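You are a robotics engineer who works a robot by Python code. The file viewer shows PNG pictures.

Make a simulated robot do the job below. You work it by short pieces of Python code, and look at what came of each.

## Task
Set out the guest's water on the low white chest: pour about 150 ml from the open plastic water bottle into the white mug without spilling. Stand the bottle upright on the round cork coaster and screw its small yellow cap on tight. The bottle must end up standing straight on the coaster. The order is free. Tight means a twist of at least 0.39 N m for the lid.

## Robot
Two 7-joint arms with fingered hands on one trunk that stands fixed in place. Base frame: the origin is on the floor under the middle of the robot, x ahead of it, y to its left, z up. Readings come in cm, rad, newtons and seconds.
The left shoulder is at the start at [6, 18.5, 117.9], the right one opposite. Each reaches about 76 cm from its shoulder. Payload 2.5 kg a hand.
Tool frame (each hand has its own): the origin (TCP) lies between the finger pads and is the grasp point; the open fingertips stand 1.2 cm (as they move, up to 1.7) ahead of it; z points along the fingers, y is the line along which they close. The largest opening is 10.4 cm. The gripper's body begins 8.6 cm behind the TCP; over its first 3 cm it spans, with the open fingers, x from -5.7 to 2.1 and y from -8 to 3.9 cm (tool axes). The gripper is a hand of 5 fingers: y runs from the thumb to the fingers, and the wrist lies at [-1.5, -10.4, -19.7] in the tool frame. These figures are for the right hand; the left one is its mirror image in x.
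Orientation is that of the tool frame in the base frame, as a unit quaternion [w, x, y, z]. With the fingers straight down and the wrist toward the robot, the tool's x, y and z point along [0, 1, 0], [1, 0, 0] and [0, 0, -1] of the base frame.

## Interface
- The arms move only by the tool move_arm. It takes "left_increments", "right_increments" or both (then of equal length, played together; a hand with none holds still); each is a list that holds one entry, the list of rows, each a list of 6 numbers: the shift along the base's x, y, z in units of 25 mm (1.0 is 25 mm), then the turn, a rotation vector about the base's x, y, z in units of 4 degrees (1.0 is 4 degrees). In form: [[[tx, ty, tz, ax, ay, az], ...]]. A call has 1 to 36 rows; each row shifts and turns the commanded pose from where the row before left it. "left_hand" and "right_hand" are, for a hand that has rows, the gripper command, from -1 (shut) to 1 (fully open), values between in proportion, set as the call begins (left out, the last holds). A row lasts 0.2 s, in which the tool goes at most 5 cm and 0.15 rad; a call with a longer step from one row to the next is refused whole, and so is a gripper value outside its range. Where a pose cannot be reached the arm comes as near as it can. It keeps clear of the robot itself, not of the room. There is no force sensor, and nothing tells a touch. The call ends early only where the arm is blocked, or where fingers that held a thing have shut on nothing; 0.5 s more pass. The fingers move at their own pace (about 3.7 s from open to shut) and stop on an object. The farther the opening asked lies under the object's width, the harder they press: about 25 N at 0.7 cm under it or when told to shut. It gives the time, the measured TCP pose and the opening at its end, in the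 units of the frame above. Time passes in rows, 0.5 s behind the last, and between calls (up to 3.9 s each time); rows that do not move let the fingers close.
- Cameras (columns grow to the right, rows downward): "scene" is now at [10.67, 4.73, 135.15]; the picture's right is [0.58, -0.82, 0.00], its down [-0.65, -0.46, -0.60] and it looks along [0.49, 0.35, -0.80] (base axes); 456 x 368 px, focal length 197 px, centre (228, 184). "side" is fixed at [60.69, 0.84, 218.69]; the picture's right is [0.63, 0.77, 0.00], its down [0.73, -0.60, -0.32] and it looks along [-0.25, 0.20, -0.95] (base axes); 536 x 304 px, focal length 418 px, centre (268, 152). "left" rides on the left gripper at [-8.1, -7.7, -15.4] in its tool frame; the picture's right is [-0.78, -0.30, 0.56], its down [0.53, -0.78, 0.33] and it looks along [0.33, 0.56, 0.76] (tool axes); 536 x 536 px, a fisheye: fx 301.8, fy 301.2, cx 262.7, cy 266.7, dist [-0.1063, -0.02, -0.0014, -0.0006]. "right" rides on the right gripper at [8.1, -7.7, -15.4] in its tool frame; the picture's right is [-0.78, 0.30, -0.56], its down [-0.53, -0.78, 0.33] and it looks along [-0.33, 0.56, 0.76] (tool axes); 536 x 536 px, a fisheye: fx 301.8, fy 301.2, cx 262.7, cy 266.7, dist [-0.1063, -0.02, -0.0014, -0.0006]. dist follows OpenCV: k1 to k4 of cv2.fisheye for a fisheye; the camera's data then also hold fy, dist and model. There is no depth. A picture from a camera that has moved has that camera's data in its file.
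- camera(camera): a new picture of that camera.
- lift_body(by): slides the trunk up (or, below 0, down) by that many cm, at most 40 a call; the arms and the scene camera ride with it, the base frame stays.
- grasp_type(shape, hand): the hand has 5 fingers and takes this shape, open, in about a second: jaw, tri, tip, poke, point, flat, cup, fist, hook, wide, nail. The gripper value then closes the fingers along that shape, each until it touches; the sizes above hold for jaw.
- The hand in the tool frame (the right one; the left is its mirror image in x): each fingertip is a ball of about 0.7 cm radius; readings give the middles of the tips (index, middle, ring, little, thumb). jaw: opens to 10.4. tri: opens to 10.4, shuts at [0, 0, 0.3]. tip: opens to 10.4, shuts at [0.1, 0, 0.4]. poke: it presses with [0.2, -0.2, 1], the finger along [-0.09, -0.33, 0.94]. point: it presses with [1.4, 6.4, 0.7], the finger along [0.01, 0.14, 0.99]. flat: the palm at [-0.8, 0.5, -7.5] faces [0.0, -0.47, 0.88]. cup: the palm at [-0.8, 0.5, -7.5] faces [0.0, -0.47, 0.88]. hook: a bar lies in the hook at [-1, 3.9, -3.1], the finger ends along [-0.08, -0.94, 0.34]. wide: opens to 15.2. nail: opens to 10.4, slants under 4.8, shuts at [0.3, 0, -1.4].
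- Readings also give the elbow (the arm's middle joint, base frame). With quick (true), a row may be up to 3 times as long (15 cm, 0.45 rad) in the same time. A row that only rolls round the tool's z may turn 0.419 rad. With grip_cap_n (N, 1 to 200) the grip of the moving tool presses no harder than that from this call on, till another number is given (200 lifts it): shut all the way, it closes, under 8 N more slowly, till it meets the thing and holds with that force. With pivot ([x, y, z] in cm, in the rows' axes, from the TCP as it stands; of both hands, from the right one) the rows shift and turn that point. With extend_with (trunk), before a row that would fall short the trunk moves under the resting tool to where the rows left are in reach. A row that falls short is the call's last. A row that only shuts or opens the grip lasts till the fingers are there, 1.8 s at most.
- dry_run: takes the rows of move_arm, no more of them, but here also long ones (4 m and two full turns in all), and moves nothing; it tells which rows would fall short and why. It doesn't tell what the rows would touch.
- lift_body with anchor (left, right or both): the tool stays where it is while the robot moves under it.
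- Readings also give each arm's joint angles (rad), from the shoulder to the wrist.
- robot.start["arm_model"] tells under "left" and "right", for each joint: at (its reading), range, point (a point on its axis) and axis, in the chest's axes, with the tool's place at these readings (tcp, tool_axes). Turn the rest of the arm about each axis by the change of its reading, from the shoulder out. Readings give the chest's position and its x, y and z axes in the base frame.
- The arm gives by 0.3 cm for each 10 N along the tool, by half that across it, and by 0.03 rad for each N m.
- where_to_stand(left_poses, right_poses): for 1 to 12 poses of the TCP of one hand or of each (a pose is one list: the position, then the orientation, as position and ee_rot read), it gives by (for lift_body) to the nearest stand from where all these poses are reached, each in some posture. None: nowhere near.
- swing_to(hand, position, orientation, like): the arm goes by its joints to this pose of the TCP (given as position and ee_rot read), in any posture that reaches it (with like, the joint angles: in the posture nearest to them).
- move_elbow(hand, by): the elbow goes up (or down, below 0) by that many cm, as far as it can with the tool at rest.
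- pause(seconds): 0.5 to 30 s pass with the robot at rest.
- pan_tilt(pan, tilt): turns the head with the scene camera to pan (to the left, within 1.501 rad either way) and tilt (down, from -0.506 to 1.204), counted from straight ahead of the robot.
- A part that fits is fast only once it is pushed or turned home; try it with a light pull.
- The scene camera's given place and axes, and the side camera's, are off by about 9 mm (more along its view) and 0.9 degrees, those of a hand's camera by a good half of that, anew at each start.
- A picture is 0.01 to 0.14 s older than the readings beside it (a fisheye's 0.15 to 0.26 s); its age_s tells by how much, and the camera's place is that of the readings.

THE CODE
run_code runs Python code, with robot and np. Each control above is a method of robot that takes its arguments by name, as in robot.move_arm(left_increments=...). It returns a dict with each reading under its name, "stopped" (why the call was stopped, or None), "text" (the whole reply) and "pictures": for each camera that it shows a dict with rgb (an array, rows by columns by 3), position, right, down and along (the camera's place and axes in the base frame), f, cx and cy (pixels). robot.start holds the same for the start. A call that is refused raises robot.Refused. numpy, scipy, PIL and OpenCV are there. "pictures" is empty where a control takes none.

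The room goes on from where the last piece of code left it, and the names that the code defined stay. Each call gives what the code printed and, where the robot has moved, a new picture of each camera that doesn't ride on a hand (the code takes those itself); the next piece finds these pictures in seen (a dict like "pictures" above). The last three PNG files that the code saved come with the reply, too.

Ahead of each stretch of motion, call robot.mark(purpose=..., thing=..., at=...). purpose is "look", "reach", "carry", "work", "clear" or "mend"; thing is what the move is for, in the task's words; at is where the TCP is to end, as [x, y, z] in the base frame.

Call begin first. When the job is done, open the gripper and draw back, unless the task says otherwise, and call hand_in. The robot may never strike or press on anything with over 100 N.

Request:
begin()

```text
The code runs in /workdir/runs/start0.
time_s: 0.0
left_position: [42.21, 32.32, 123.42]
left_ee_rot: [0.001, 0.707, 0.707, -0.001]
left_opening: 10.35
left_shape: jaw
left_fingertips: [[-0.55, 5.78, 0.29], [1.09, 5.84, 0.46], [2.8, 6.02, -0.01], [4.31, 5.67, -1.82], [0.01, -5.89, 0.18]]
left_joint angles: [1.691, 1.056, -0.667, 1.632, 1.325, -2.011, 0.407]
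left_elbow: [19.93, 41.31, 121.16]
right_position: [54.19, -6.4, 115.58]
right_ee_rot: [0.001, 0.707, 0.707, 0.0]
right_opening: 10.36
right_shape: jaw
right_fingertips: [[0.64, 5.75, 0.29], [-1.08, 5.91, 0.43], [-2.82, 5.95, -0.04], [-4.29, 5.76, -1.9], [-0.04, -5.88, 0.22]]
right_joint angles: [1.773, 0.408, -1.215, 1.421, -1.998, 1.665, -2.222]
right_elbow: [30.73, -27.49, 123.65]
trunk travel left (down, up): [-57.4, 36.6]
chest position: [0.08, -0.02, 117.89]
chest axes: [[1.0, 0.0, 0.0], [0.0, 1.0, 0.0], [0.0, 0.0, 1.0]]
head pan, tilt: [0.616, 0.927]
at 0 s; pictures: scene, side
```

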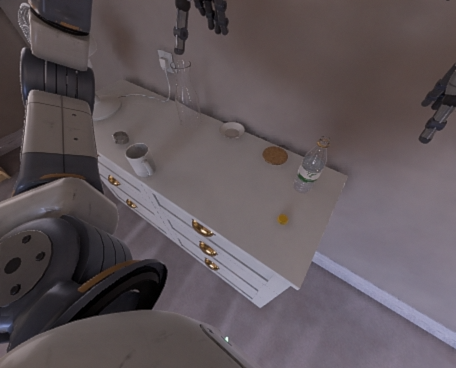

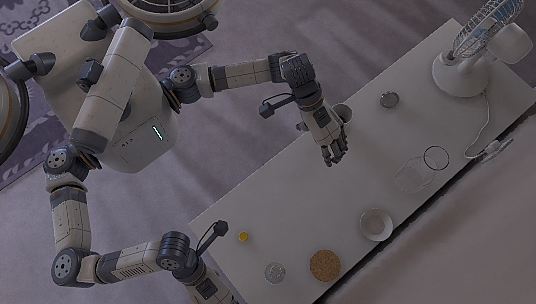

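```python
import cv2, json
from PIL import Image
print(robot.start.keys())
for k,v in robot.start.items():
    if k not in('pictures','text'): print(k,v)
P0={}
for c in ['scene','side','left','right']:
    r=robot.camera(camera=c)
    P0[c]=r['pictures'][c]
    print(c,{k:v for k,v in P0[c].items() if k!='rgb'})
def save(p,name,box=None,s=3,gain=1.0):
    im=p['rgb'] if isinstance(p,dict) else p
    if box: im=im[box[1]:box[3],box[0]:box[2]]
    im=np.clip(im.astype(float)*gain,0,255).astype(np.uint8)
    Image.fromarray(cv2.resize(im,None,fx=s,fy=s,interpolation=cv2.INTER_CUBIC)).save(name)
save(P0['scene'],'a.png',(80,40,370,320),4,1.3)
save(P0['left'],'b.png',None,2,1.3)
save(P0['right'],'c.png',None,2,1.3)
```

```text
dict_keys(['stopped', 'text', 'time_s', 'left_position', 'left_ee_rot', 'left_opening', 'left_shape', 'left_fingertips', 'left_joint angles', 'left_elbow', 'right_position', 'right_ee_rot', 'right_opening', 'right_shape', 'right_fingertips', 'right_joint angles', 'right_elbow', 'trunk travel left (down, up)', 'chest position', 'chest axes', 'head pan, tilt', 'pictures', 'arm_model'])
stopped None
time_s 0.0
left_position [42.21, 32.32, 123.42]
left_ee_rot [0.001, 0.707, 0.707, -0.001]
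left_opening 10.35
left_shape jaw
left_fingertips [[-0.55, 5.78, 0.29], [1.09, 5.84, 0.46], [2.8, 6.02, -0.01], [4.31, 5.67, -1.82], [0.01, -5.89, 0.18]]
left_joint angles [1.691, 1.056, -0.667, 1.632, 1.325, -2.011, 0.407]
left_elbow [19.93, 41.31, 121.16]
right_position [54.19, -6.4, 115.58]
right_ee_rot [0.001, 0.707, 0.707, 0.0]
right_opening 10.36
right_shape jaw
right_fingertips [[0.64, 5.75, 0.29], [-1.08, 5.91, 0.43], [-2.82, 5.95, -0.04], [-4.29, 5.76, -1.9], [-0.04, -5.88, 0.22]]
right_joint angles [1.773, 0.408, -1.215, 1.421, -1.998, 1.665, -2.222]
right_elbow [30.73, -27.49, 123.65]
trunk travel left (down, up) [-57.4, 36.6]
chest position [0.08, -0.02, 117.89]
chest axes [[1.0, 0.0, 0.0], [0.0, 1.0, 0.0], [0.0, 0.0, 1.0]]
head pan, tilt [0.616, 0.927]
arm_model {'left': {'at': [1.69157, 1.05662, -0.66637, 1.63171, 1.32453, -2.0101, 0.40596], 'range': [[-1.15192, 2.96706], [-0.40143, 2.56563], [-2.56563, 2.56563], [0.03491, 2.51327], [-2.86234, 2.86234], [-2.00713, 2.00713], [-3.00197, 3.00197]], 'point': [[6.0, 12.62, 0.0], [6.0, 18.5, 0.0], [9.96, 25.55, 0.48], [20.06, 41.4, 3.29], [24.49, 40.13, 10.5], [31.73, 33.83, 25.35], [35.03, 33.83, 20.96]], 'axis': [[0.0, -1.0, 0.0], [-0.1205, 0.0, 0.9927], [-0.4883, -0.8707, -0.0593], [0.7539, -0.3867, -0.5311], [-0.409, 0.3564, -0.84], [-0.3148, -0.9192, -0.2367], [-0.6013, 0.0002, 0.7991]], 'slides': [False, False, False, False, False, False, False], 'tcp': [42.16, 32.33, 5.62], 'tool_axes': [[-0.0008, 1.0, -0.0008], [1.0, 0.0008, -0.0007], [-0.0007, -0.0008, -1.0]]}, 'right': {'at': [1.77325, 0.40806, -1.2151, 1.42122, -1.99788, 1.66539, -2.22215], 'range': [[-1.15192, 2.96706], [-0.40143, 2.56563], [-2.56563, 2.56563], [0.03491, 2.51327], [-2.86234, 2.86234], [-2.00713, 2.00713], [-3.00197, 3.00197]], 'point':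 [[6.0, -12.62, 0.0], [6.0, -18.5, 0.0], [13.28, -21.72, 1.49], [30.87, -27.49, 5.81], [36.09, -21.95, 9.7], [43.61, -7.95, 17.46], [46.92, -7.95, 13.07]], 'axis': [[0.0, -1.0, 0.0], [0.201, 0.0, -0.9796], [0.8991, -0.3969, 0.1845], [-0.3238, -0.3196, 0.8905], [0.4252, 0.7917, 0.4388], [-0.6351, 0.6063, -0.4785], [0.6018, 0.0001, -0.7986]], 'slides': [False, False, False, False, False, False, False], 'tcp': [54.05, -6.45, -2.26], 'tool_axes': [[0.0, 1.0, 0.0001], [1.0, 0.0, 0.0], [0.0, 0.0001, -1.0]]}}
scene {'position': array([ 10.67,   4.73, 135.15]), 'right': array([ 0.5784, -0.8158,  0.    ]), 'down': array([-0.6521, -0.4623, -0.6008]), 'along': array([ 0.4901,  0.3475, -0.7994]), 'f': 196.7, 'cx': 228.0, 'cy': 184.0, 'age_s': 0.047}
side {'position': array([ 60.69,   0.84, 218.69]), 'right': array([0.6335, 0.7738, 0.    ]), 'down': array([ 0.7326, -0.5998, -0.3219]), 'along': array([-0.2491,  0.2039, -0.9468]), 'f': 417.6, 'cx': 268.0, 'cy': 152.0, 'age_s': 0.035}
left {'position': array([ 34.46,  24.2 , 138.82]), 'right': array([-0.2953, -0.7764, -0.5569]), 'down': array([-0.7779,  0.5337, -0.3316]), 'along': array([ 0.5547,  0.3352, -0.7616]), 'f': 301.8, 'cx': 262.7, 'cy': 266.7, 'fy': 301.2, 'dist': array([-0.1063, -0.02  , -0.0014, -0.0006]), 'model': 'fisheye', 'age_s': 0.246}
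right {'position': array([ 46.49,   1.8 , 131.04]), 'right': array([ 0.2949, -0.7762,  0.5574]), 'down': array([-0.7758, -0.535 , -0.3346]), 'along': array([ 0.5579, -0.3338, -0.7599]), 'f': 301.8, 'cx': 262.7, 'cy': 266.7, 'fy': 301.2, 'dist': array([-0.1063, -0.02  , -0.0014, -0.0006]), 'model': 'fisheye', 'age_s': 0.223}
at 0 s; pictures: a.png, b.png, c.png
```

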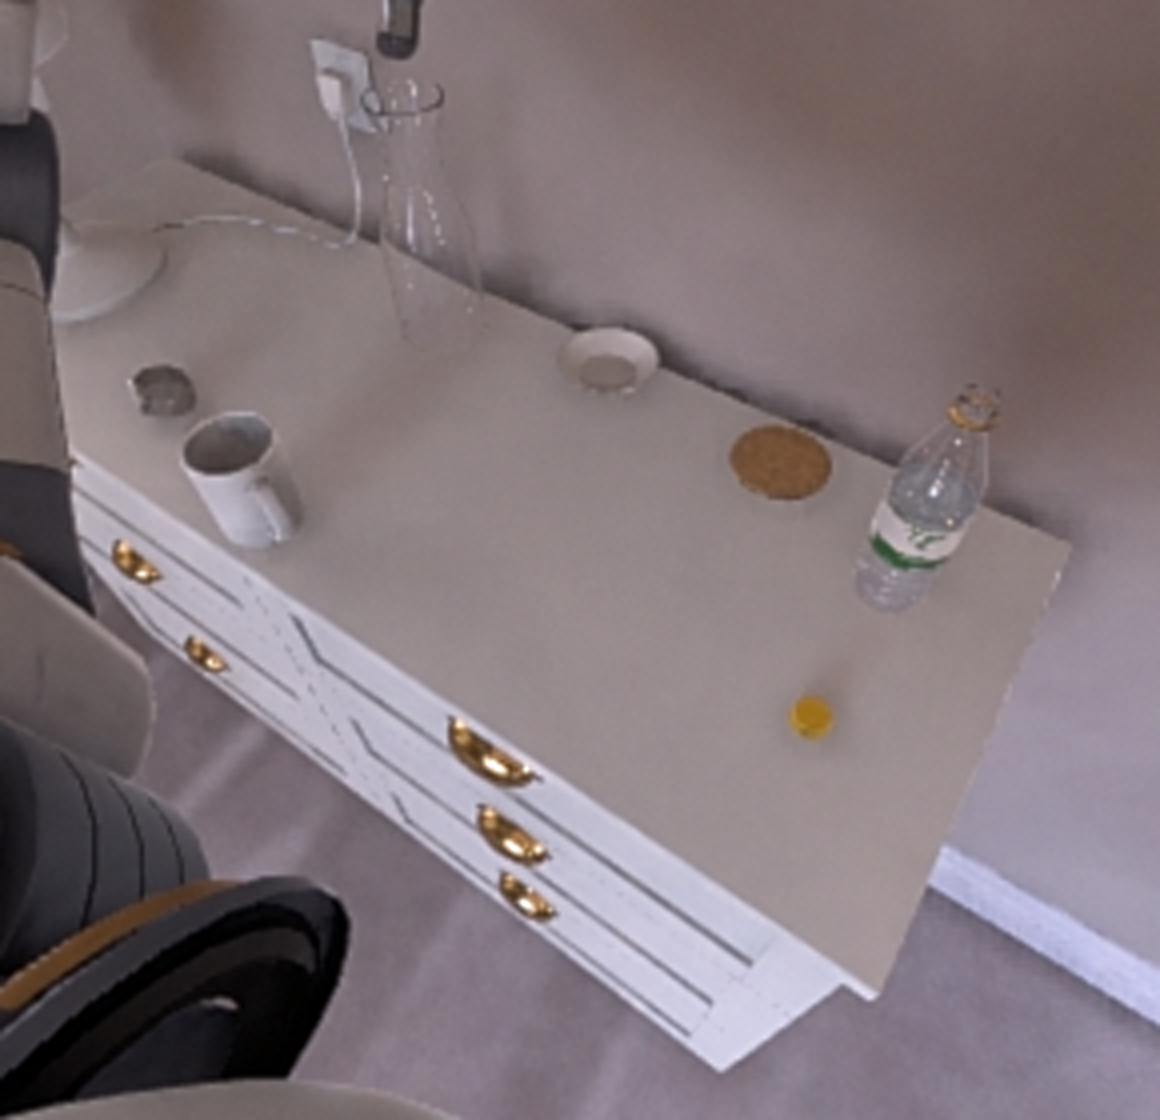

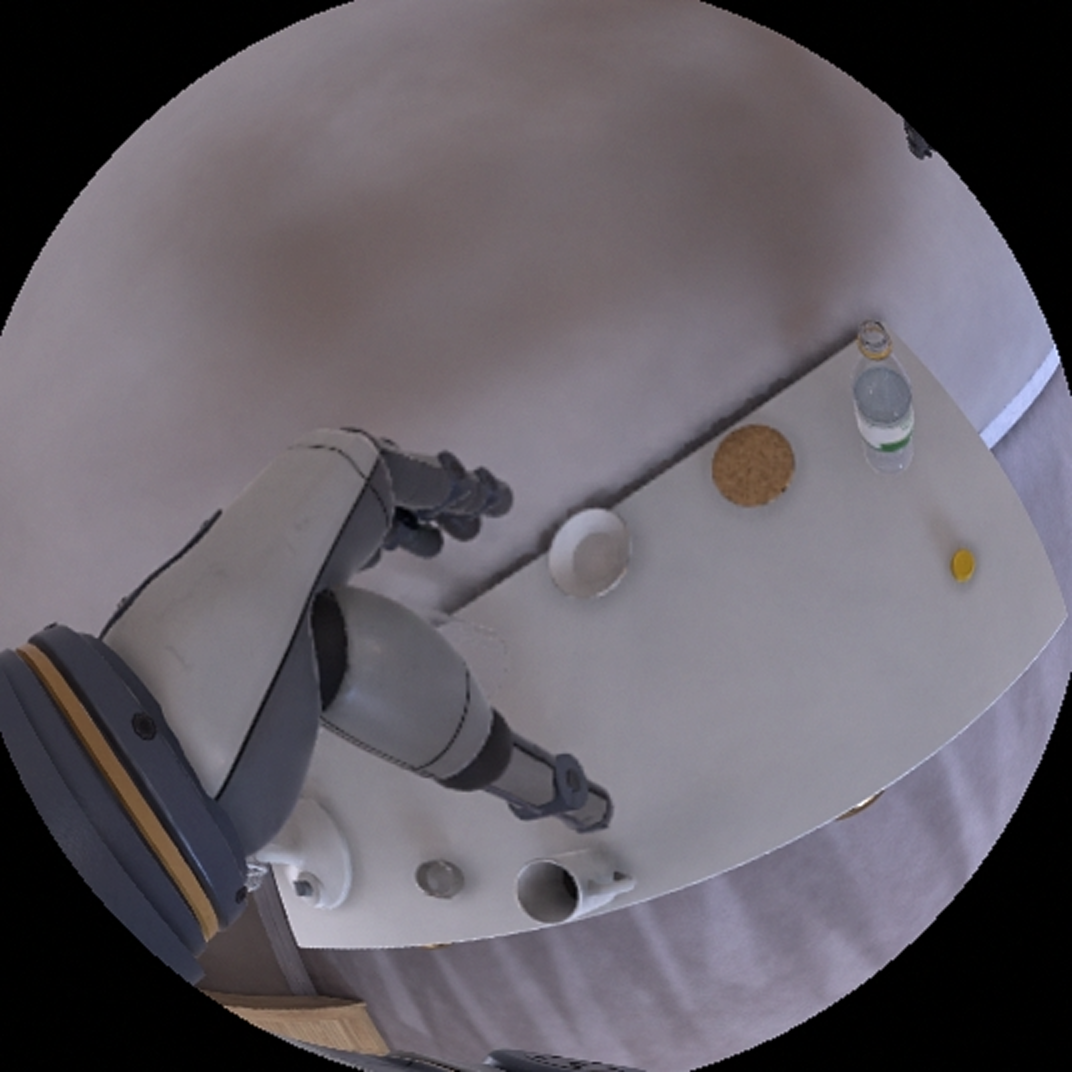

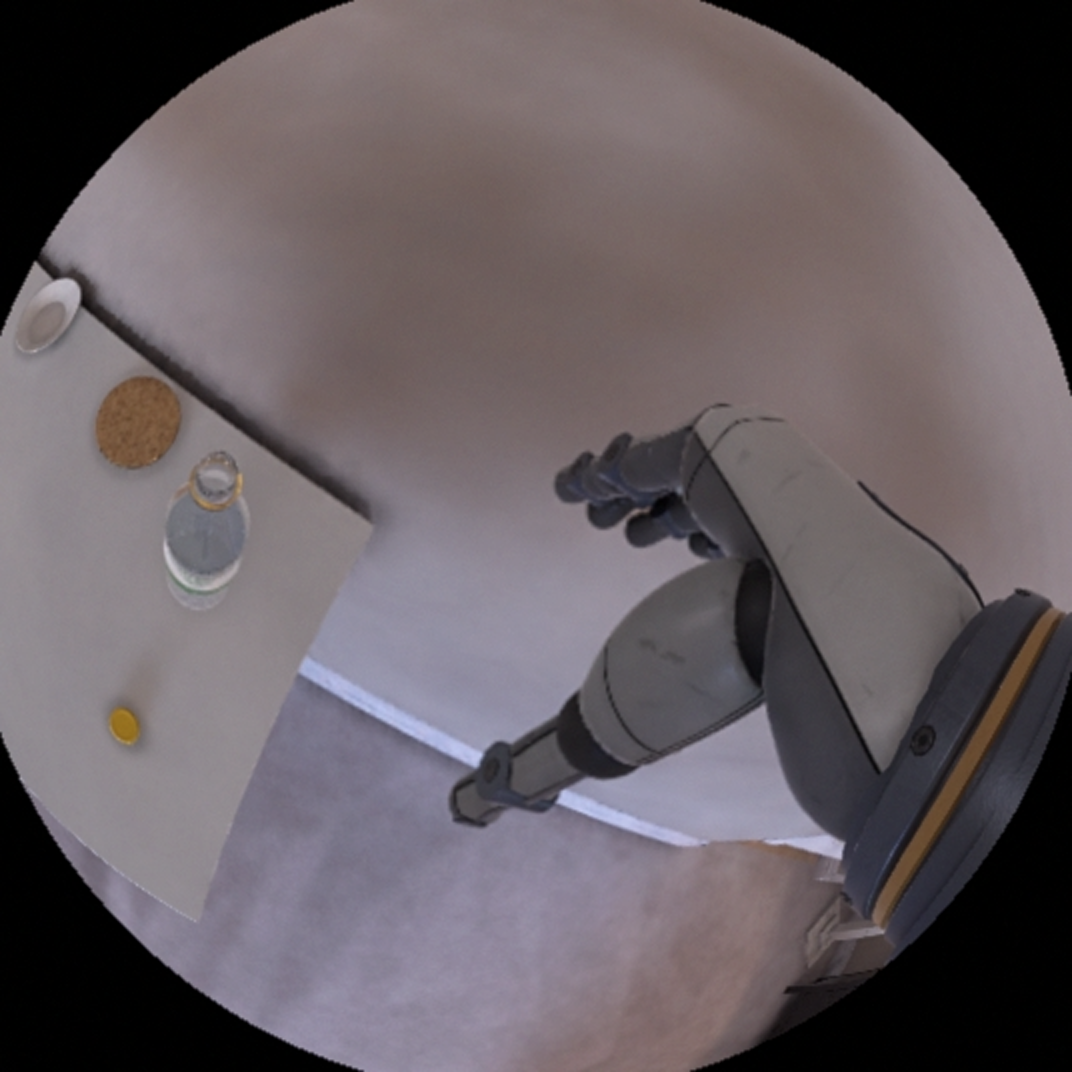

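```python
from scipy.spatial.transform import Rotation as Rot
from scipy.optimize import least_squares
np.set_printoptions(precision=3,suppress=True,linewidth=150)
def camR(p): return np.array([p['right'],p['down'],p['along']],float).T
def ray(p,uv):
    u,v=uv
    if p.get('model')=='fisheye':
        x=(u-p['cx'])/p['f'];y=(v-p['cy'])/p['fy'];td=np.hypot(x,y);k=p['dist'];t=td
        for i in range(30):
            t=t-(t*(1+k[0]*t**2+k[1]*t**4+k[2]*t**6+k[3]*t**8)-td)/(1+3*k[0]*t**2+5*k[1]*t**4+7*k[2]*t**6+9*k[3]*t**8)
        d=np.array([x/td*np.sin(t),y/td*np.sin(t),np.cos(t)])
    else:
        d=np.array([(u-p['cx'])/p['f'],(v-p['cy'])/p['f'],1])
    d=camR(p)@d
    return np.array(p['position'],float),d/np.linalg.norm(d)
def proj(p,X):
    X=np.array(X,float);c=(X-np.array(p['position']))@camR(p)
    if p.get('model')=='fisheye':
        r=np.hypot(c[...,0],c[...,1]);t=np.arctan2(r,c[...,2]);k=p['dist']
        td=t*(1+k[0]*t**2+k[1]*t**4+k[2]*t**6+k[3]*t**8)
        return np.stack([p['cx']+p['f']*td*c[...,0]/r,p['cy']+p['fy']*td*c[...,1]/r],-1)
    return np.stack([p['cx']+p['f']*c[...,0]/c[...,2],p['cy']+p['f']*c[...,1]/c[...,2]],-1)
def tri(obs):
    A=np.zeros((3,3));b=np.zeros(3)
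    for p,uv in obs:
        o,d=ray(p,uv);M=np.eye(3)-np.outer(d,d);A+=M;b+=M@o
    X=np.linalg.solve(A,b)
    return X,[np.round(proj(p,X)-uv,1) for p,uv in obs]
def onz(p,uv,z):
    o,d=ray(p,uv);return o+d*(z-o[2])/d[2]
def crop(p,c,hw,s,gain=1.3,grid=10,pts=None):
    im=p['rgb'];x0=int(round(c[0]-hw));y0=int(round(c[1]-hw))
    pad=200;imp=cv2.copyMakeBorder(im,pad,pad,pad,pad,cv2.BORDER_CONSTANT)
    t=imp[y0+pad:y0+pad+2*hw,x0+pad:x0+pad+2*hw]
    t=np.clip(t.astype(float)*gain,0,255).astype(np.uint8)
    t=cv2.resize(t,None,fx=s,fy=s,interpolation=cv2.INTER_CUBIC)
    if grid:
        for x in range(x0,x0+2*hw):
            if x%grid==0:
                X=int((x-x0+.5)*s);cv2.line(t,(X,0),(X,8),(255,255,0),1);cv2.putText(t,str(x),(X-12,20),0,0.38,(255,255,0),1)
        for y in range(y0,y0+2*hw):
            if y%grid==0:
                Y=int((y-y0+.5)*s);cv2.line(t,(0,Y),(8,Y),(255,255,0),1);cv2.putText(t,str(y),(10,Y+4),0,0.38,(255,255,0),1)
    if pts is not None:
        for q in np.array(pts).reshape(-1,2):
            cv2.circle(t,(int((q[0]-x0+.5)*s),int((q[1]-y0+.5)*s)),1,(255,0,0),-1)
    return t
def mosaic(ts,name,n=2):
    while len(ts)%n: ts=ts+[np.zeros_like(ts[0])]
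    Image.fromarray(np.vstack([np.hstack(ts[i:i+n]) for i in range(0,len(ts),n)])).save(name)
S=lambda x,y:(80+x/4-.5,40+y/4-.5)
H=lambda x,y:(x/2-.5,y/2-.5)
ob={'cap':dict(scene=S(811,717),side=(244,236),left=H(963,565),right=H(124,726)),
'coaster':dict(scene=S(781,462),side=(325,265),left=H(753,465),right=H(138,422)),
'mouth':dict(scene=S(979,398),left=H(873,333),right=H(216,470)),
'cornerFR':dict(scene=S(878,989),side=(189,223),left=H(1067,614),right=H(198,921)),
'cornerBR':dict(scene=S(1072,543),right=H(372,524)),
'mug':dict(scene=S(228,443),left=H(548,890)),
'lid':dict(scene=S(163,389),left=H(439,878),side=(389,100)),
'dish':dict(scene=S(608,358),left=H(590,553),side=(376,224),right=H(48,316))}
for k,o in ob.items():
    print(k,*tri([(P0[c],np.array(uv)) for c,uv in o.items()]))
save(P0['side'],'a.png',(170,0,536,304),3,1.6)
```

```text
cap [43.152  6.841 80.724] [array([ 1.5, -0.3]), array([4.2, 1.7]), array([1. , 1.1]), array([-1. ,  6.6])]
coaster [66.486 21.05  81.433] [array([ 2.4, -1.2]), array([3.8, 1.3]), array([ 2.2, -0.3]), array([-5.7,  6.1])]
mouth [ 59.914   7.247 100.231] [array([ 2. , -0.7]), array([-3. ,  0.1]), array([-1.9,  5. ])]
cornerFR [28.414 -4.897 79.715] [array([0.7, 1. ]), array([3.9, 3. ]), array([0.3, 1.6]), array([0.4, 4.5])]
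cornerBR [76.053 -5.107 77.129] [array([0.7, 0.3]), array([-1. , -0.7])]
mug [33.534 58.73  87.901] [array([2. , 0.4]), array([-1.7,  2.2])]
lid [37.713 76.31  83.153] [array([ 2.2, -0.8]), array([1.6, 4.4]), array([1.5, 0.4])]
dish [67.345 41.733 83.757] [array([ 2.7, -0.8]), array([ 1.5, -0.1]), array([3.4, 1.9]), array([-5.9,  5.4])]
at 0 s; pictures: a.png
```

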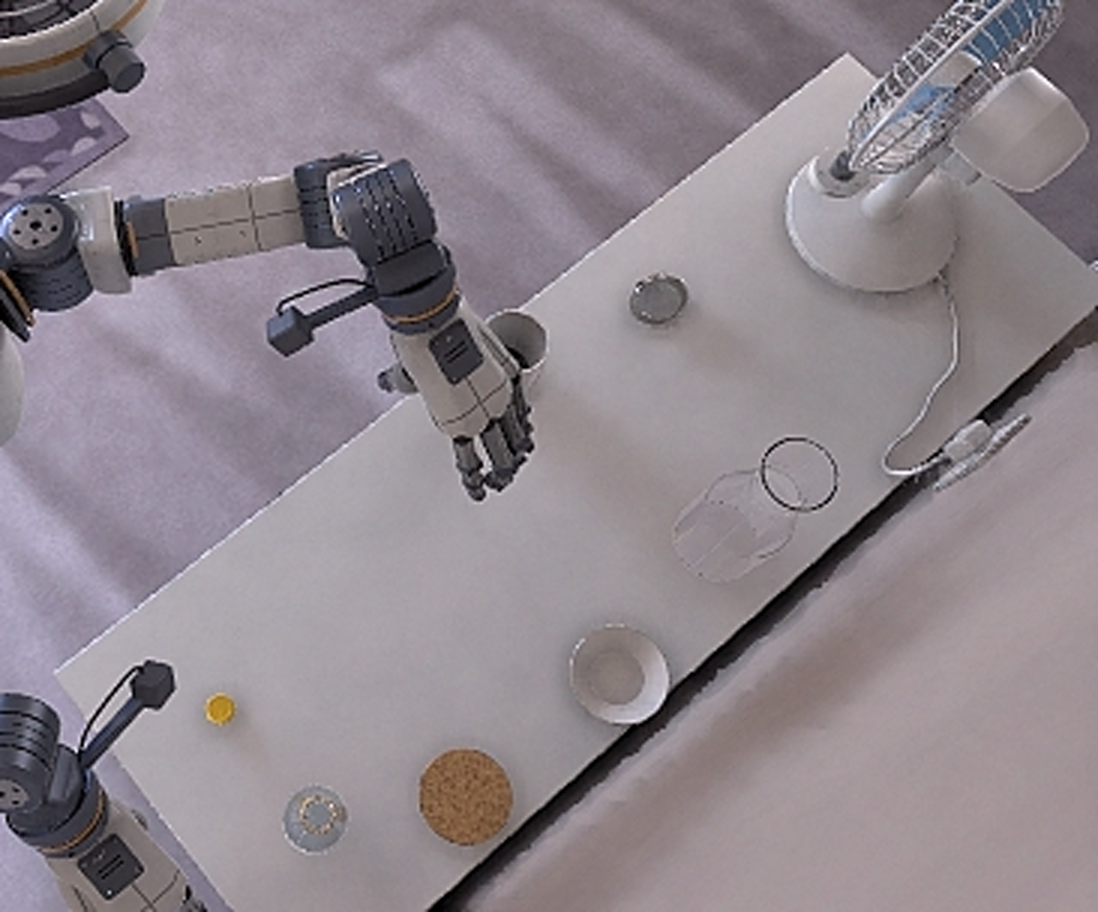

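```python
mosaic([crop(P0['scene'],(311,164),36,8),crop(P0['left'],(440,198),48,6),crop(P0['right'],(103,264),48,6),crop(P0['side'],(275,272),18,16,1.7,5)],'a.png')
mosaic([crop(P0['scene'],(282,219),12,24,1.3,5),crop(P0['left'],(481,282),18,16,1.3,5),crop(P0['right'],(62,363),18,16,1.3,5),crop(P0['side'],(243,236),12,24,1.7,5)],'b.png')
mosaic([crop(P0['scene'],(140,160),24,12,1.3,5),crop(P0['left'],(285,440),36,8,1.3,10),crop(P0['side'],(342,115),18,16,1.7,5),crop(P0['right'],(69,211),36,8,1.3,10)],'c.png')
```

```text
at 0 s; pictures: a.png, b.png, c.png
```

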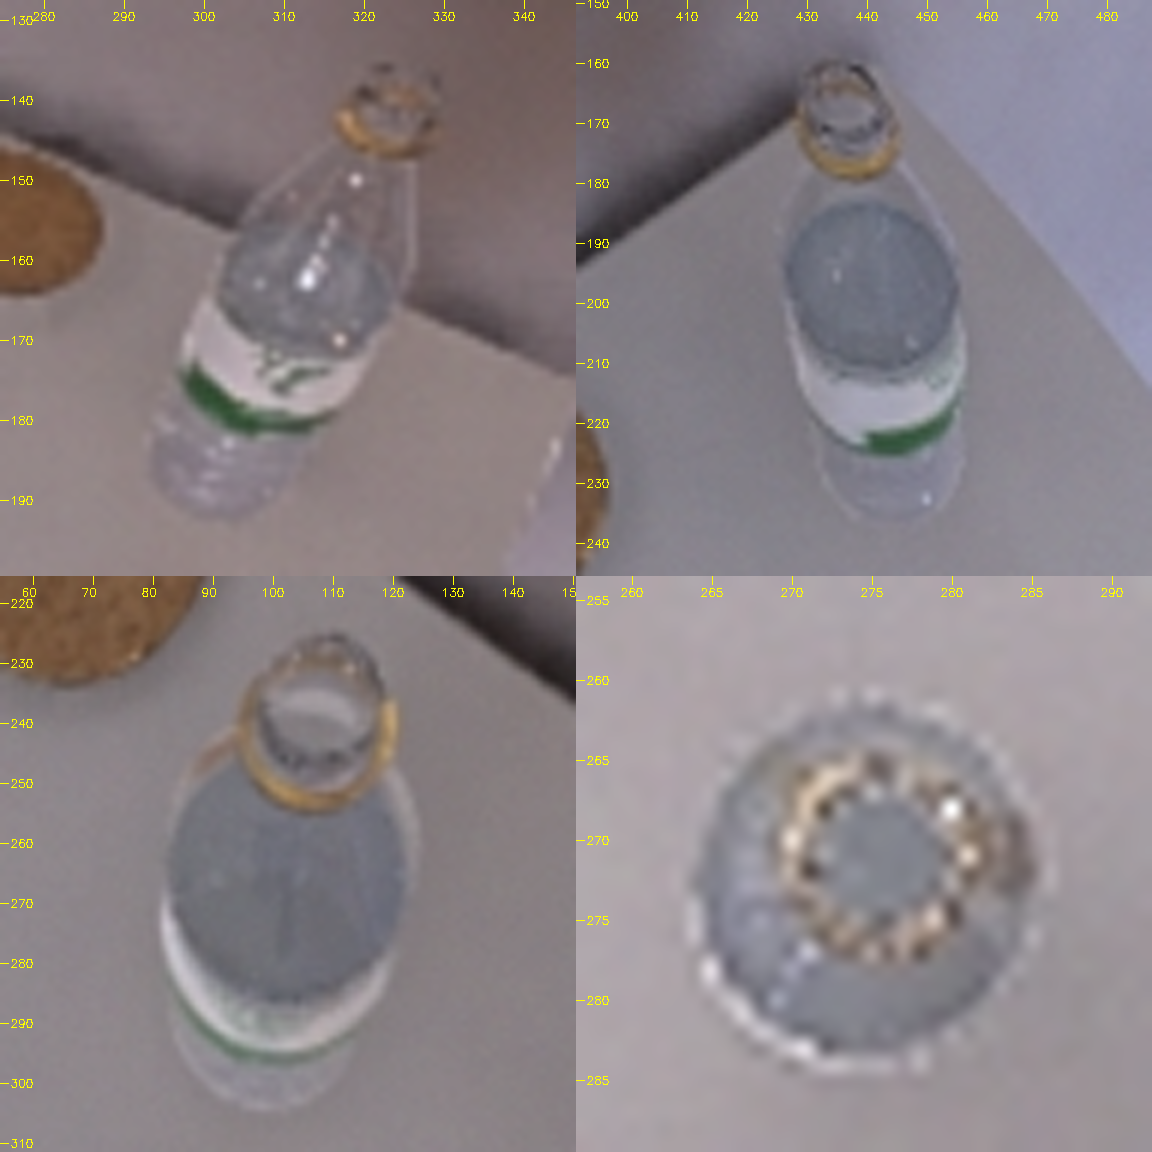

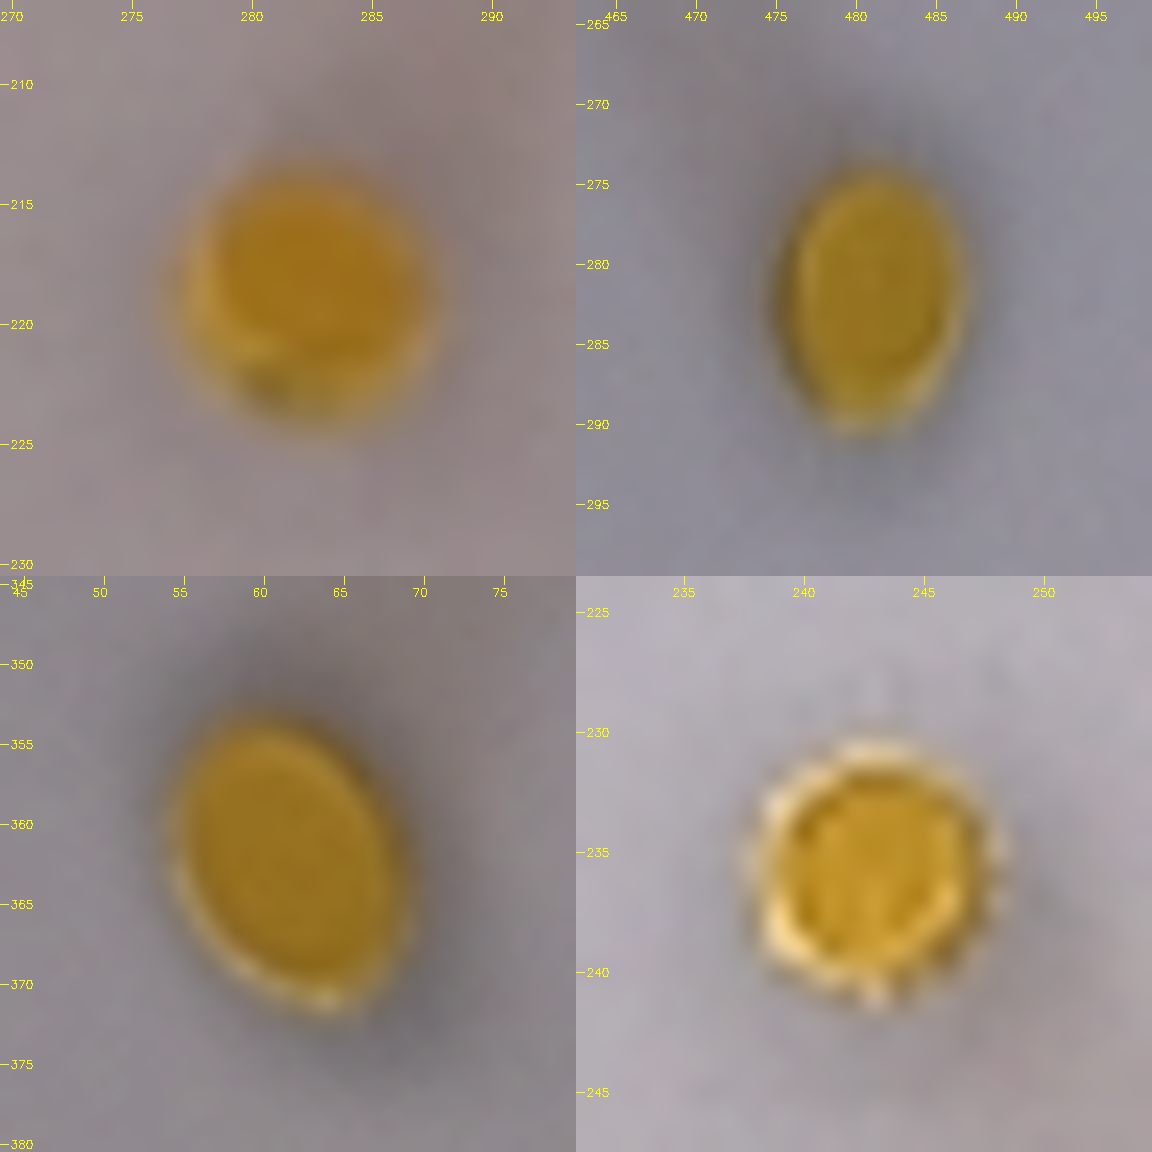

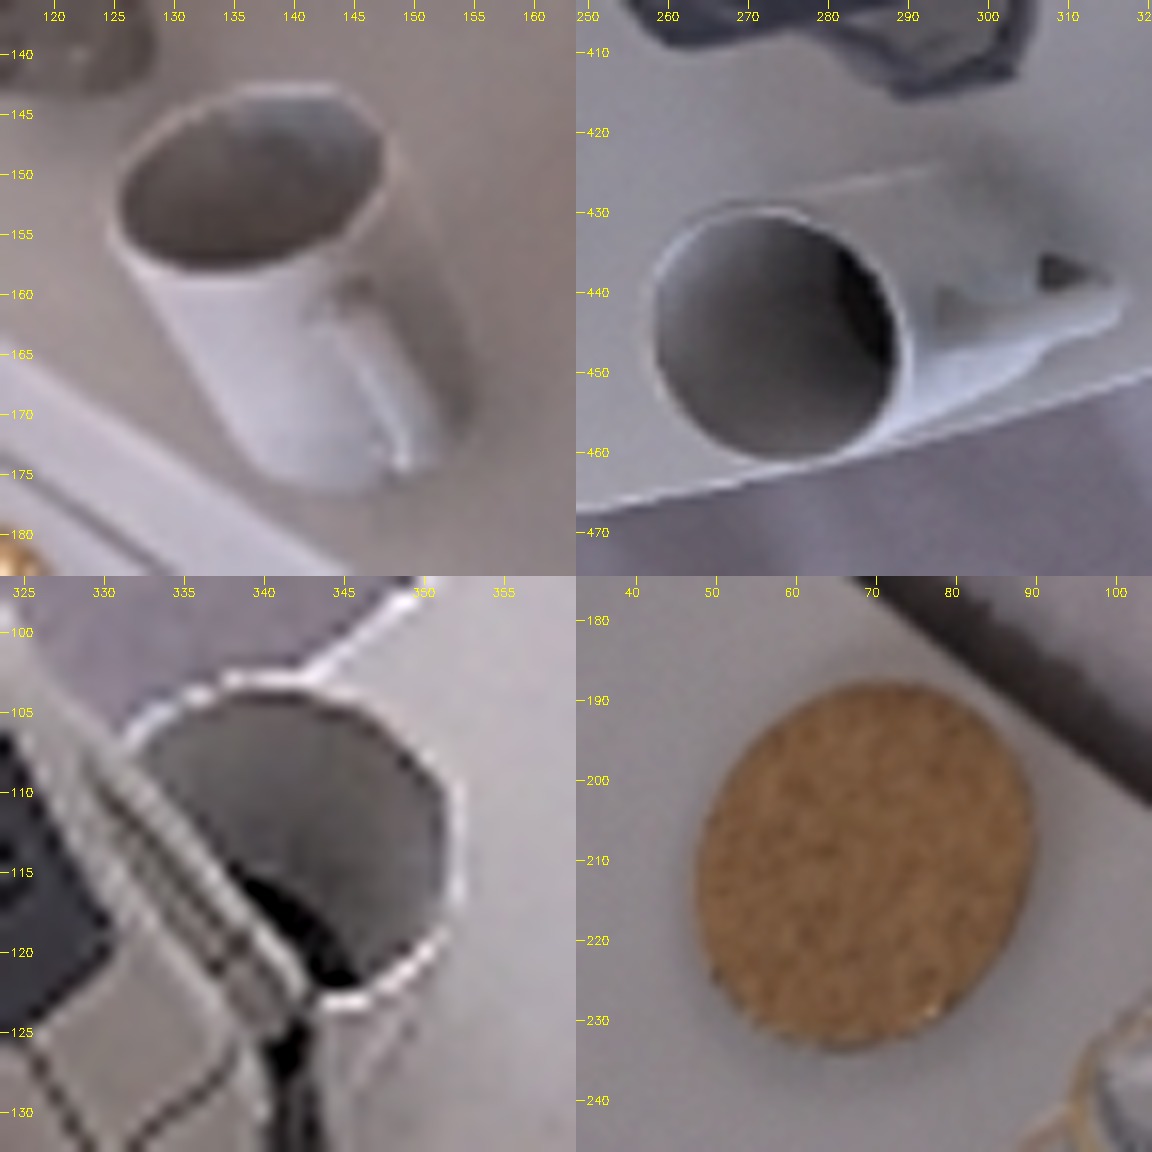

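```python
def Rq(q): return Rot.from_quat([q[1],q[2],q[3],q[0]])
def qR(R):
    q=R.as_quat();return [float(q[3]),float(q[0]),float(q[1]),float(q[2])]
st=robot.start
def tips(st,h): return np.array(st[h+'_position'])+Rq(st[h+'_ee_rot']).apply(np.array(st[h+'_fingertips']))
TL=tips(st,'left');TR=tips(st,'right')
ts=[]
for c,T,i,hw,s in [('scene',TL,4,24,8),('scene',TL,0,24,8),('scene',TR,4,24,8),('side',TL,4,16,12),('side',TL,0,16,12),('left',TR,0,16,12),('left',TL,0,32,6),('left',TL,4,32,6),('right',TR,0,32,6),('right',TR,4,32,6)]:
    q=proj(P0[c],T);print(c,q[i]);ts.append(crop(P0[c],q[i],hw,s,1.8,10,q))
mosaic(ts,'a.png',4)
ts=[]
for c,uv in [('scene',(299,287)),('scene',(347,175)),('scene',(122,79)),('side',(189,223)),('side',(452,18)),('left',(530,307)),('left',(150,472)),('right',(99,460)),('right',(186,262)),('scene',(275,155)),('side',(325,265)),('left',(376,232))]:
    ts.append(crop(P0[c],uv,24,8,1.5,10))
mosaic(ts,'b.png',4)
ts=[]
for c,uv in [('scene',(232,130)),('side',(376,224)),('left',(295,276)),('right',(24,158)),('scene',(120,137)),('side',(389,100)),('left',(219,439)),('scene',(180,64)),('side',(436,158))]:
    ts.append(crop(P0[c],uv,24,8,1.5,10))
mosaic(ts,'c.png',4)
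```

```text
scene [180.321  45.366]
scene [225.507  27.797]
scene [427.88  135.548]
side [304.246 127.579]
side [334.383 164.138]
left [459.342  76.069]
left [247.161 249.173]
left [294.115 405.856]
right [277.215 251.359]
right [231.593 407.999]
at 0 s; pictures: a.png, b.png, c.png
```

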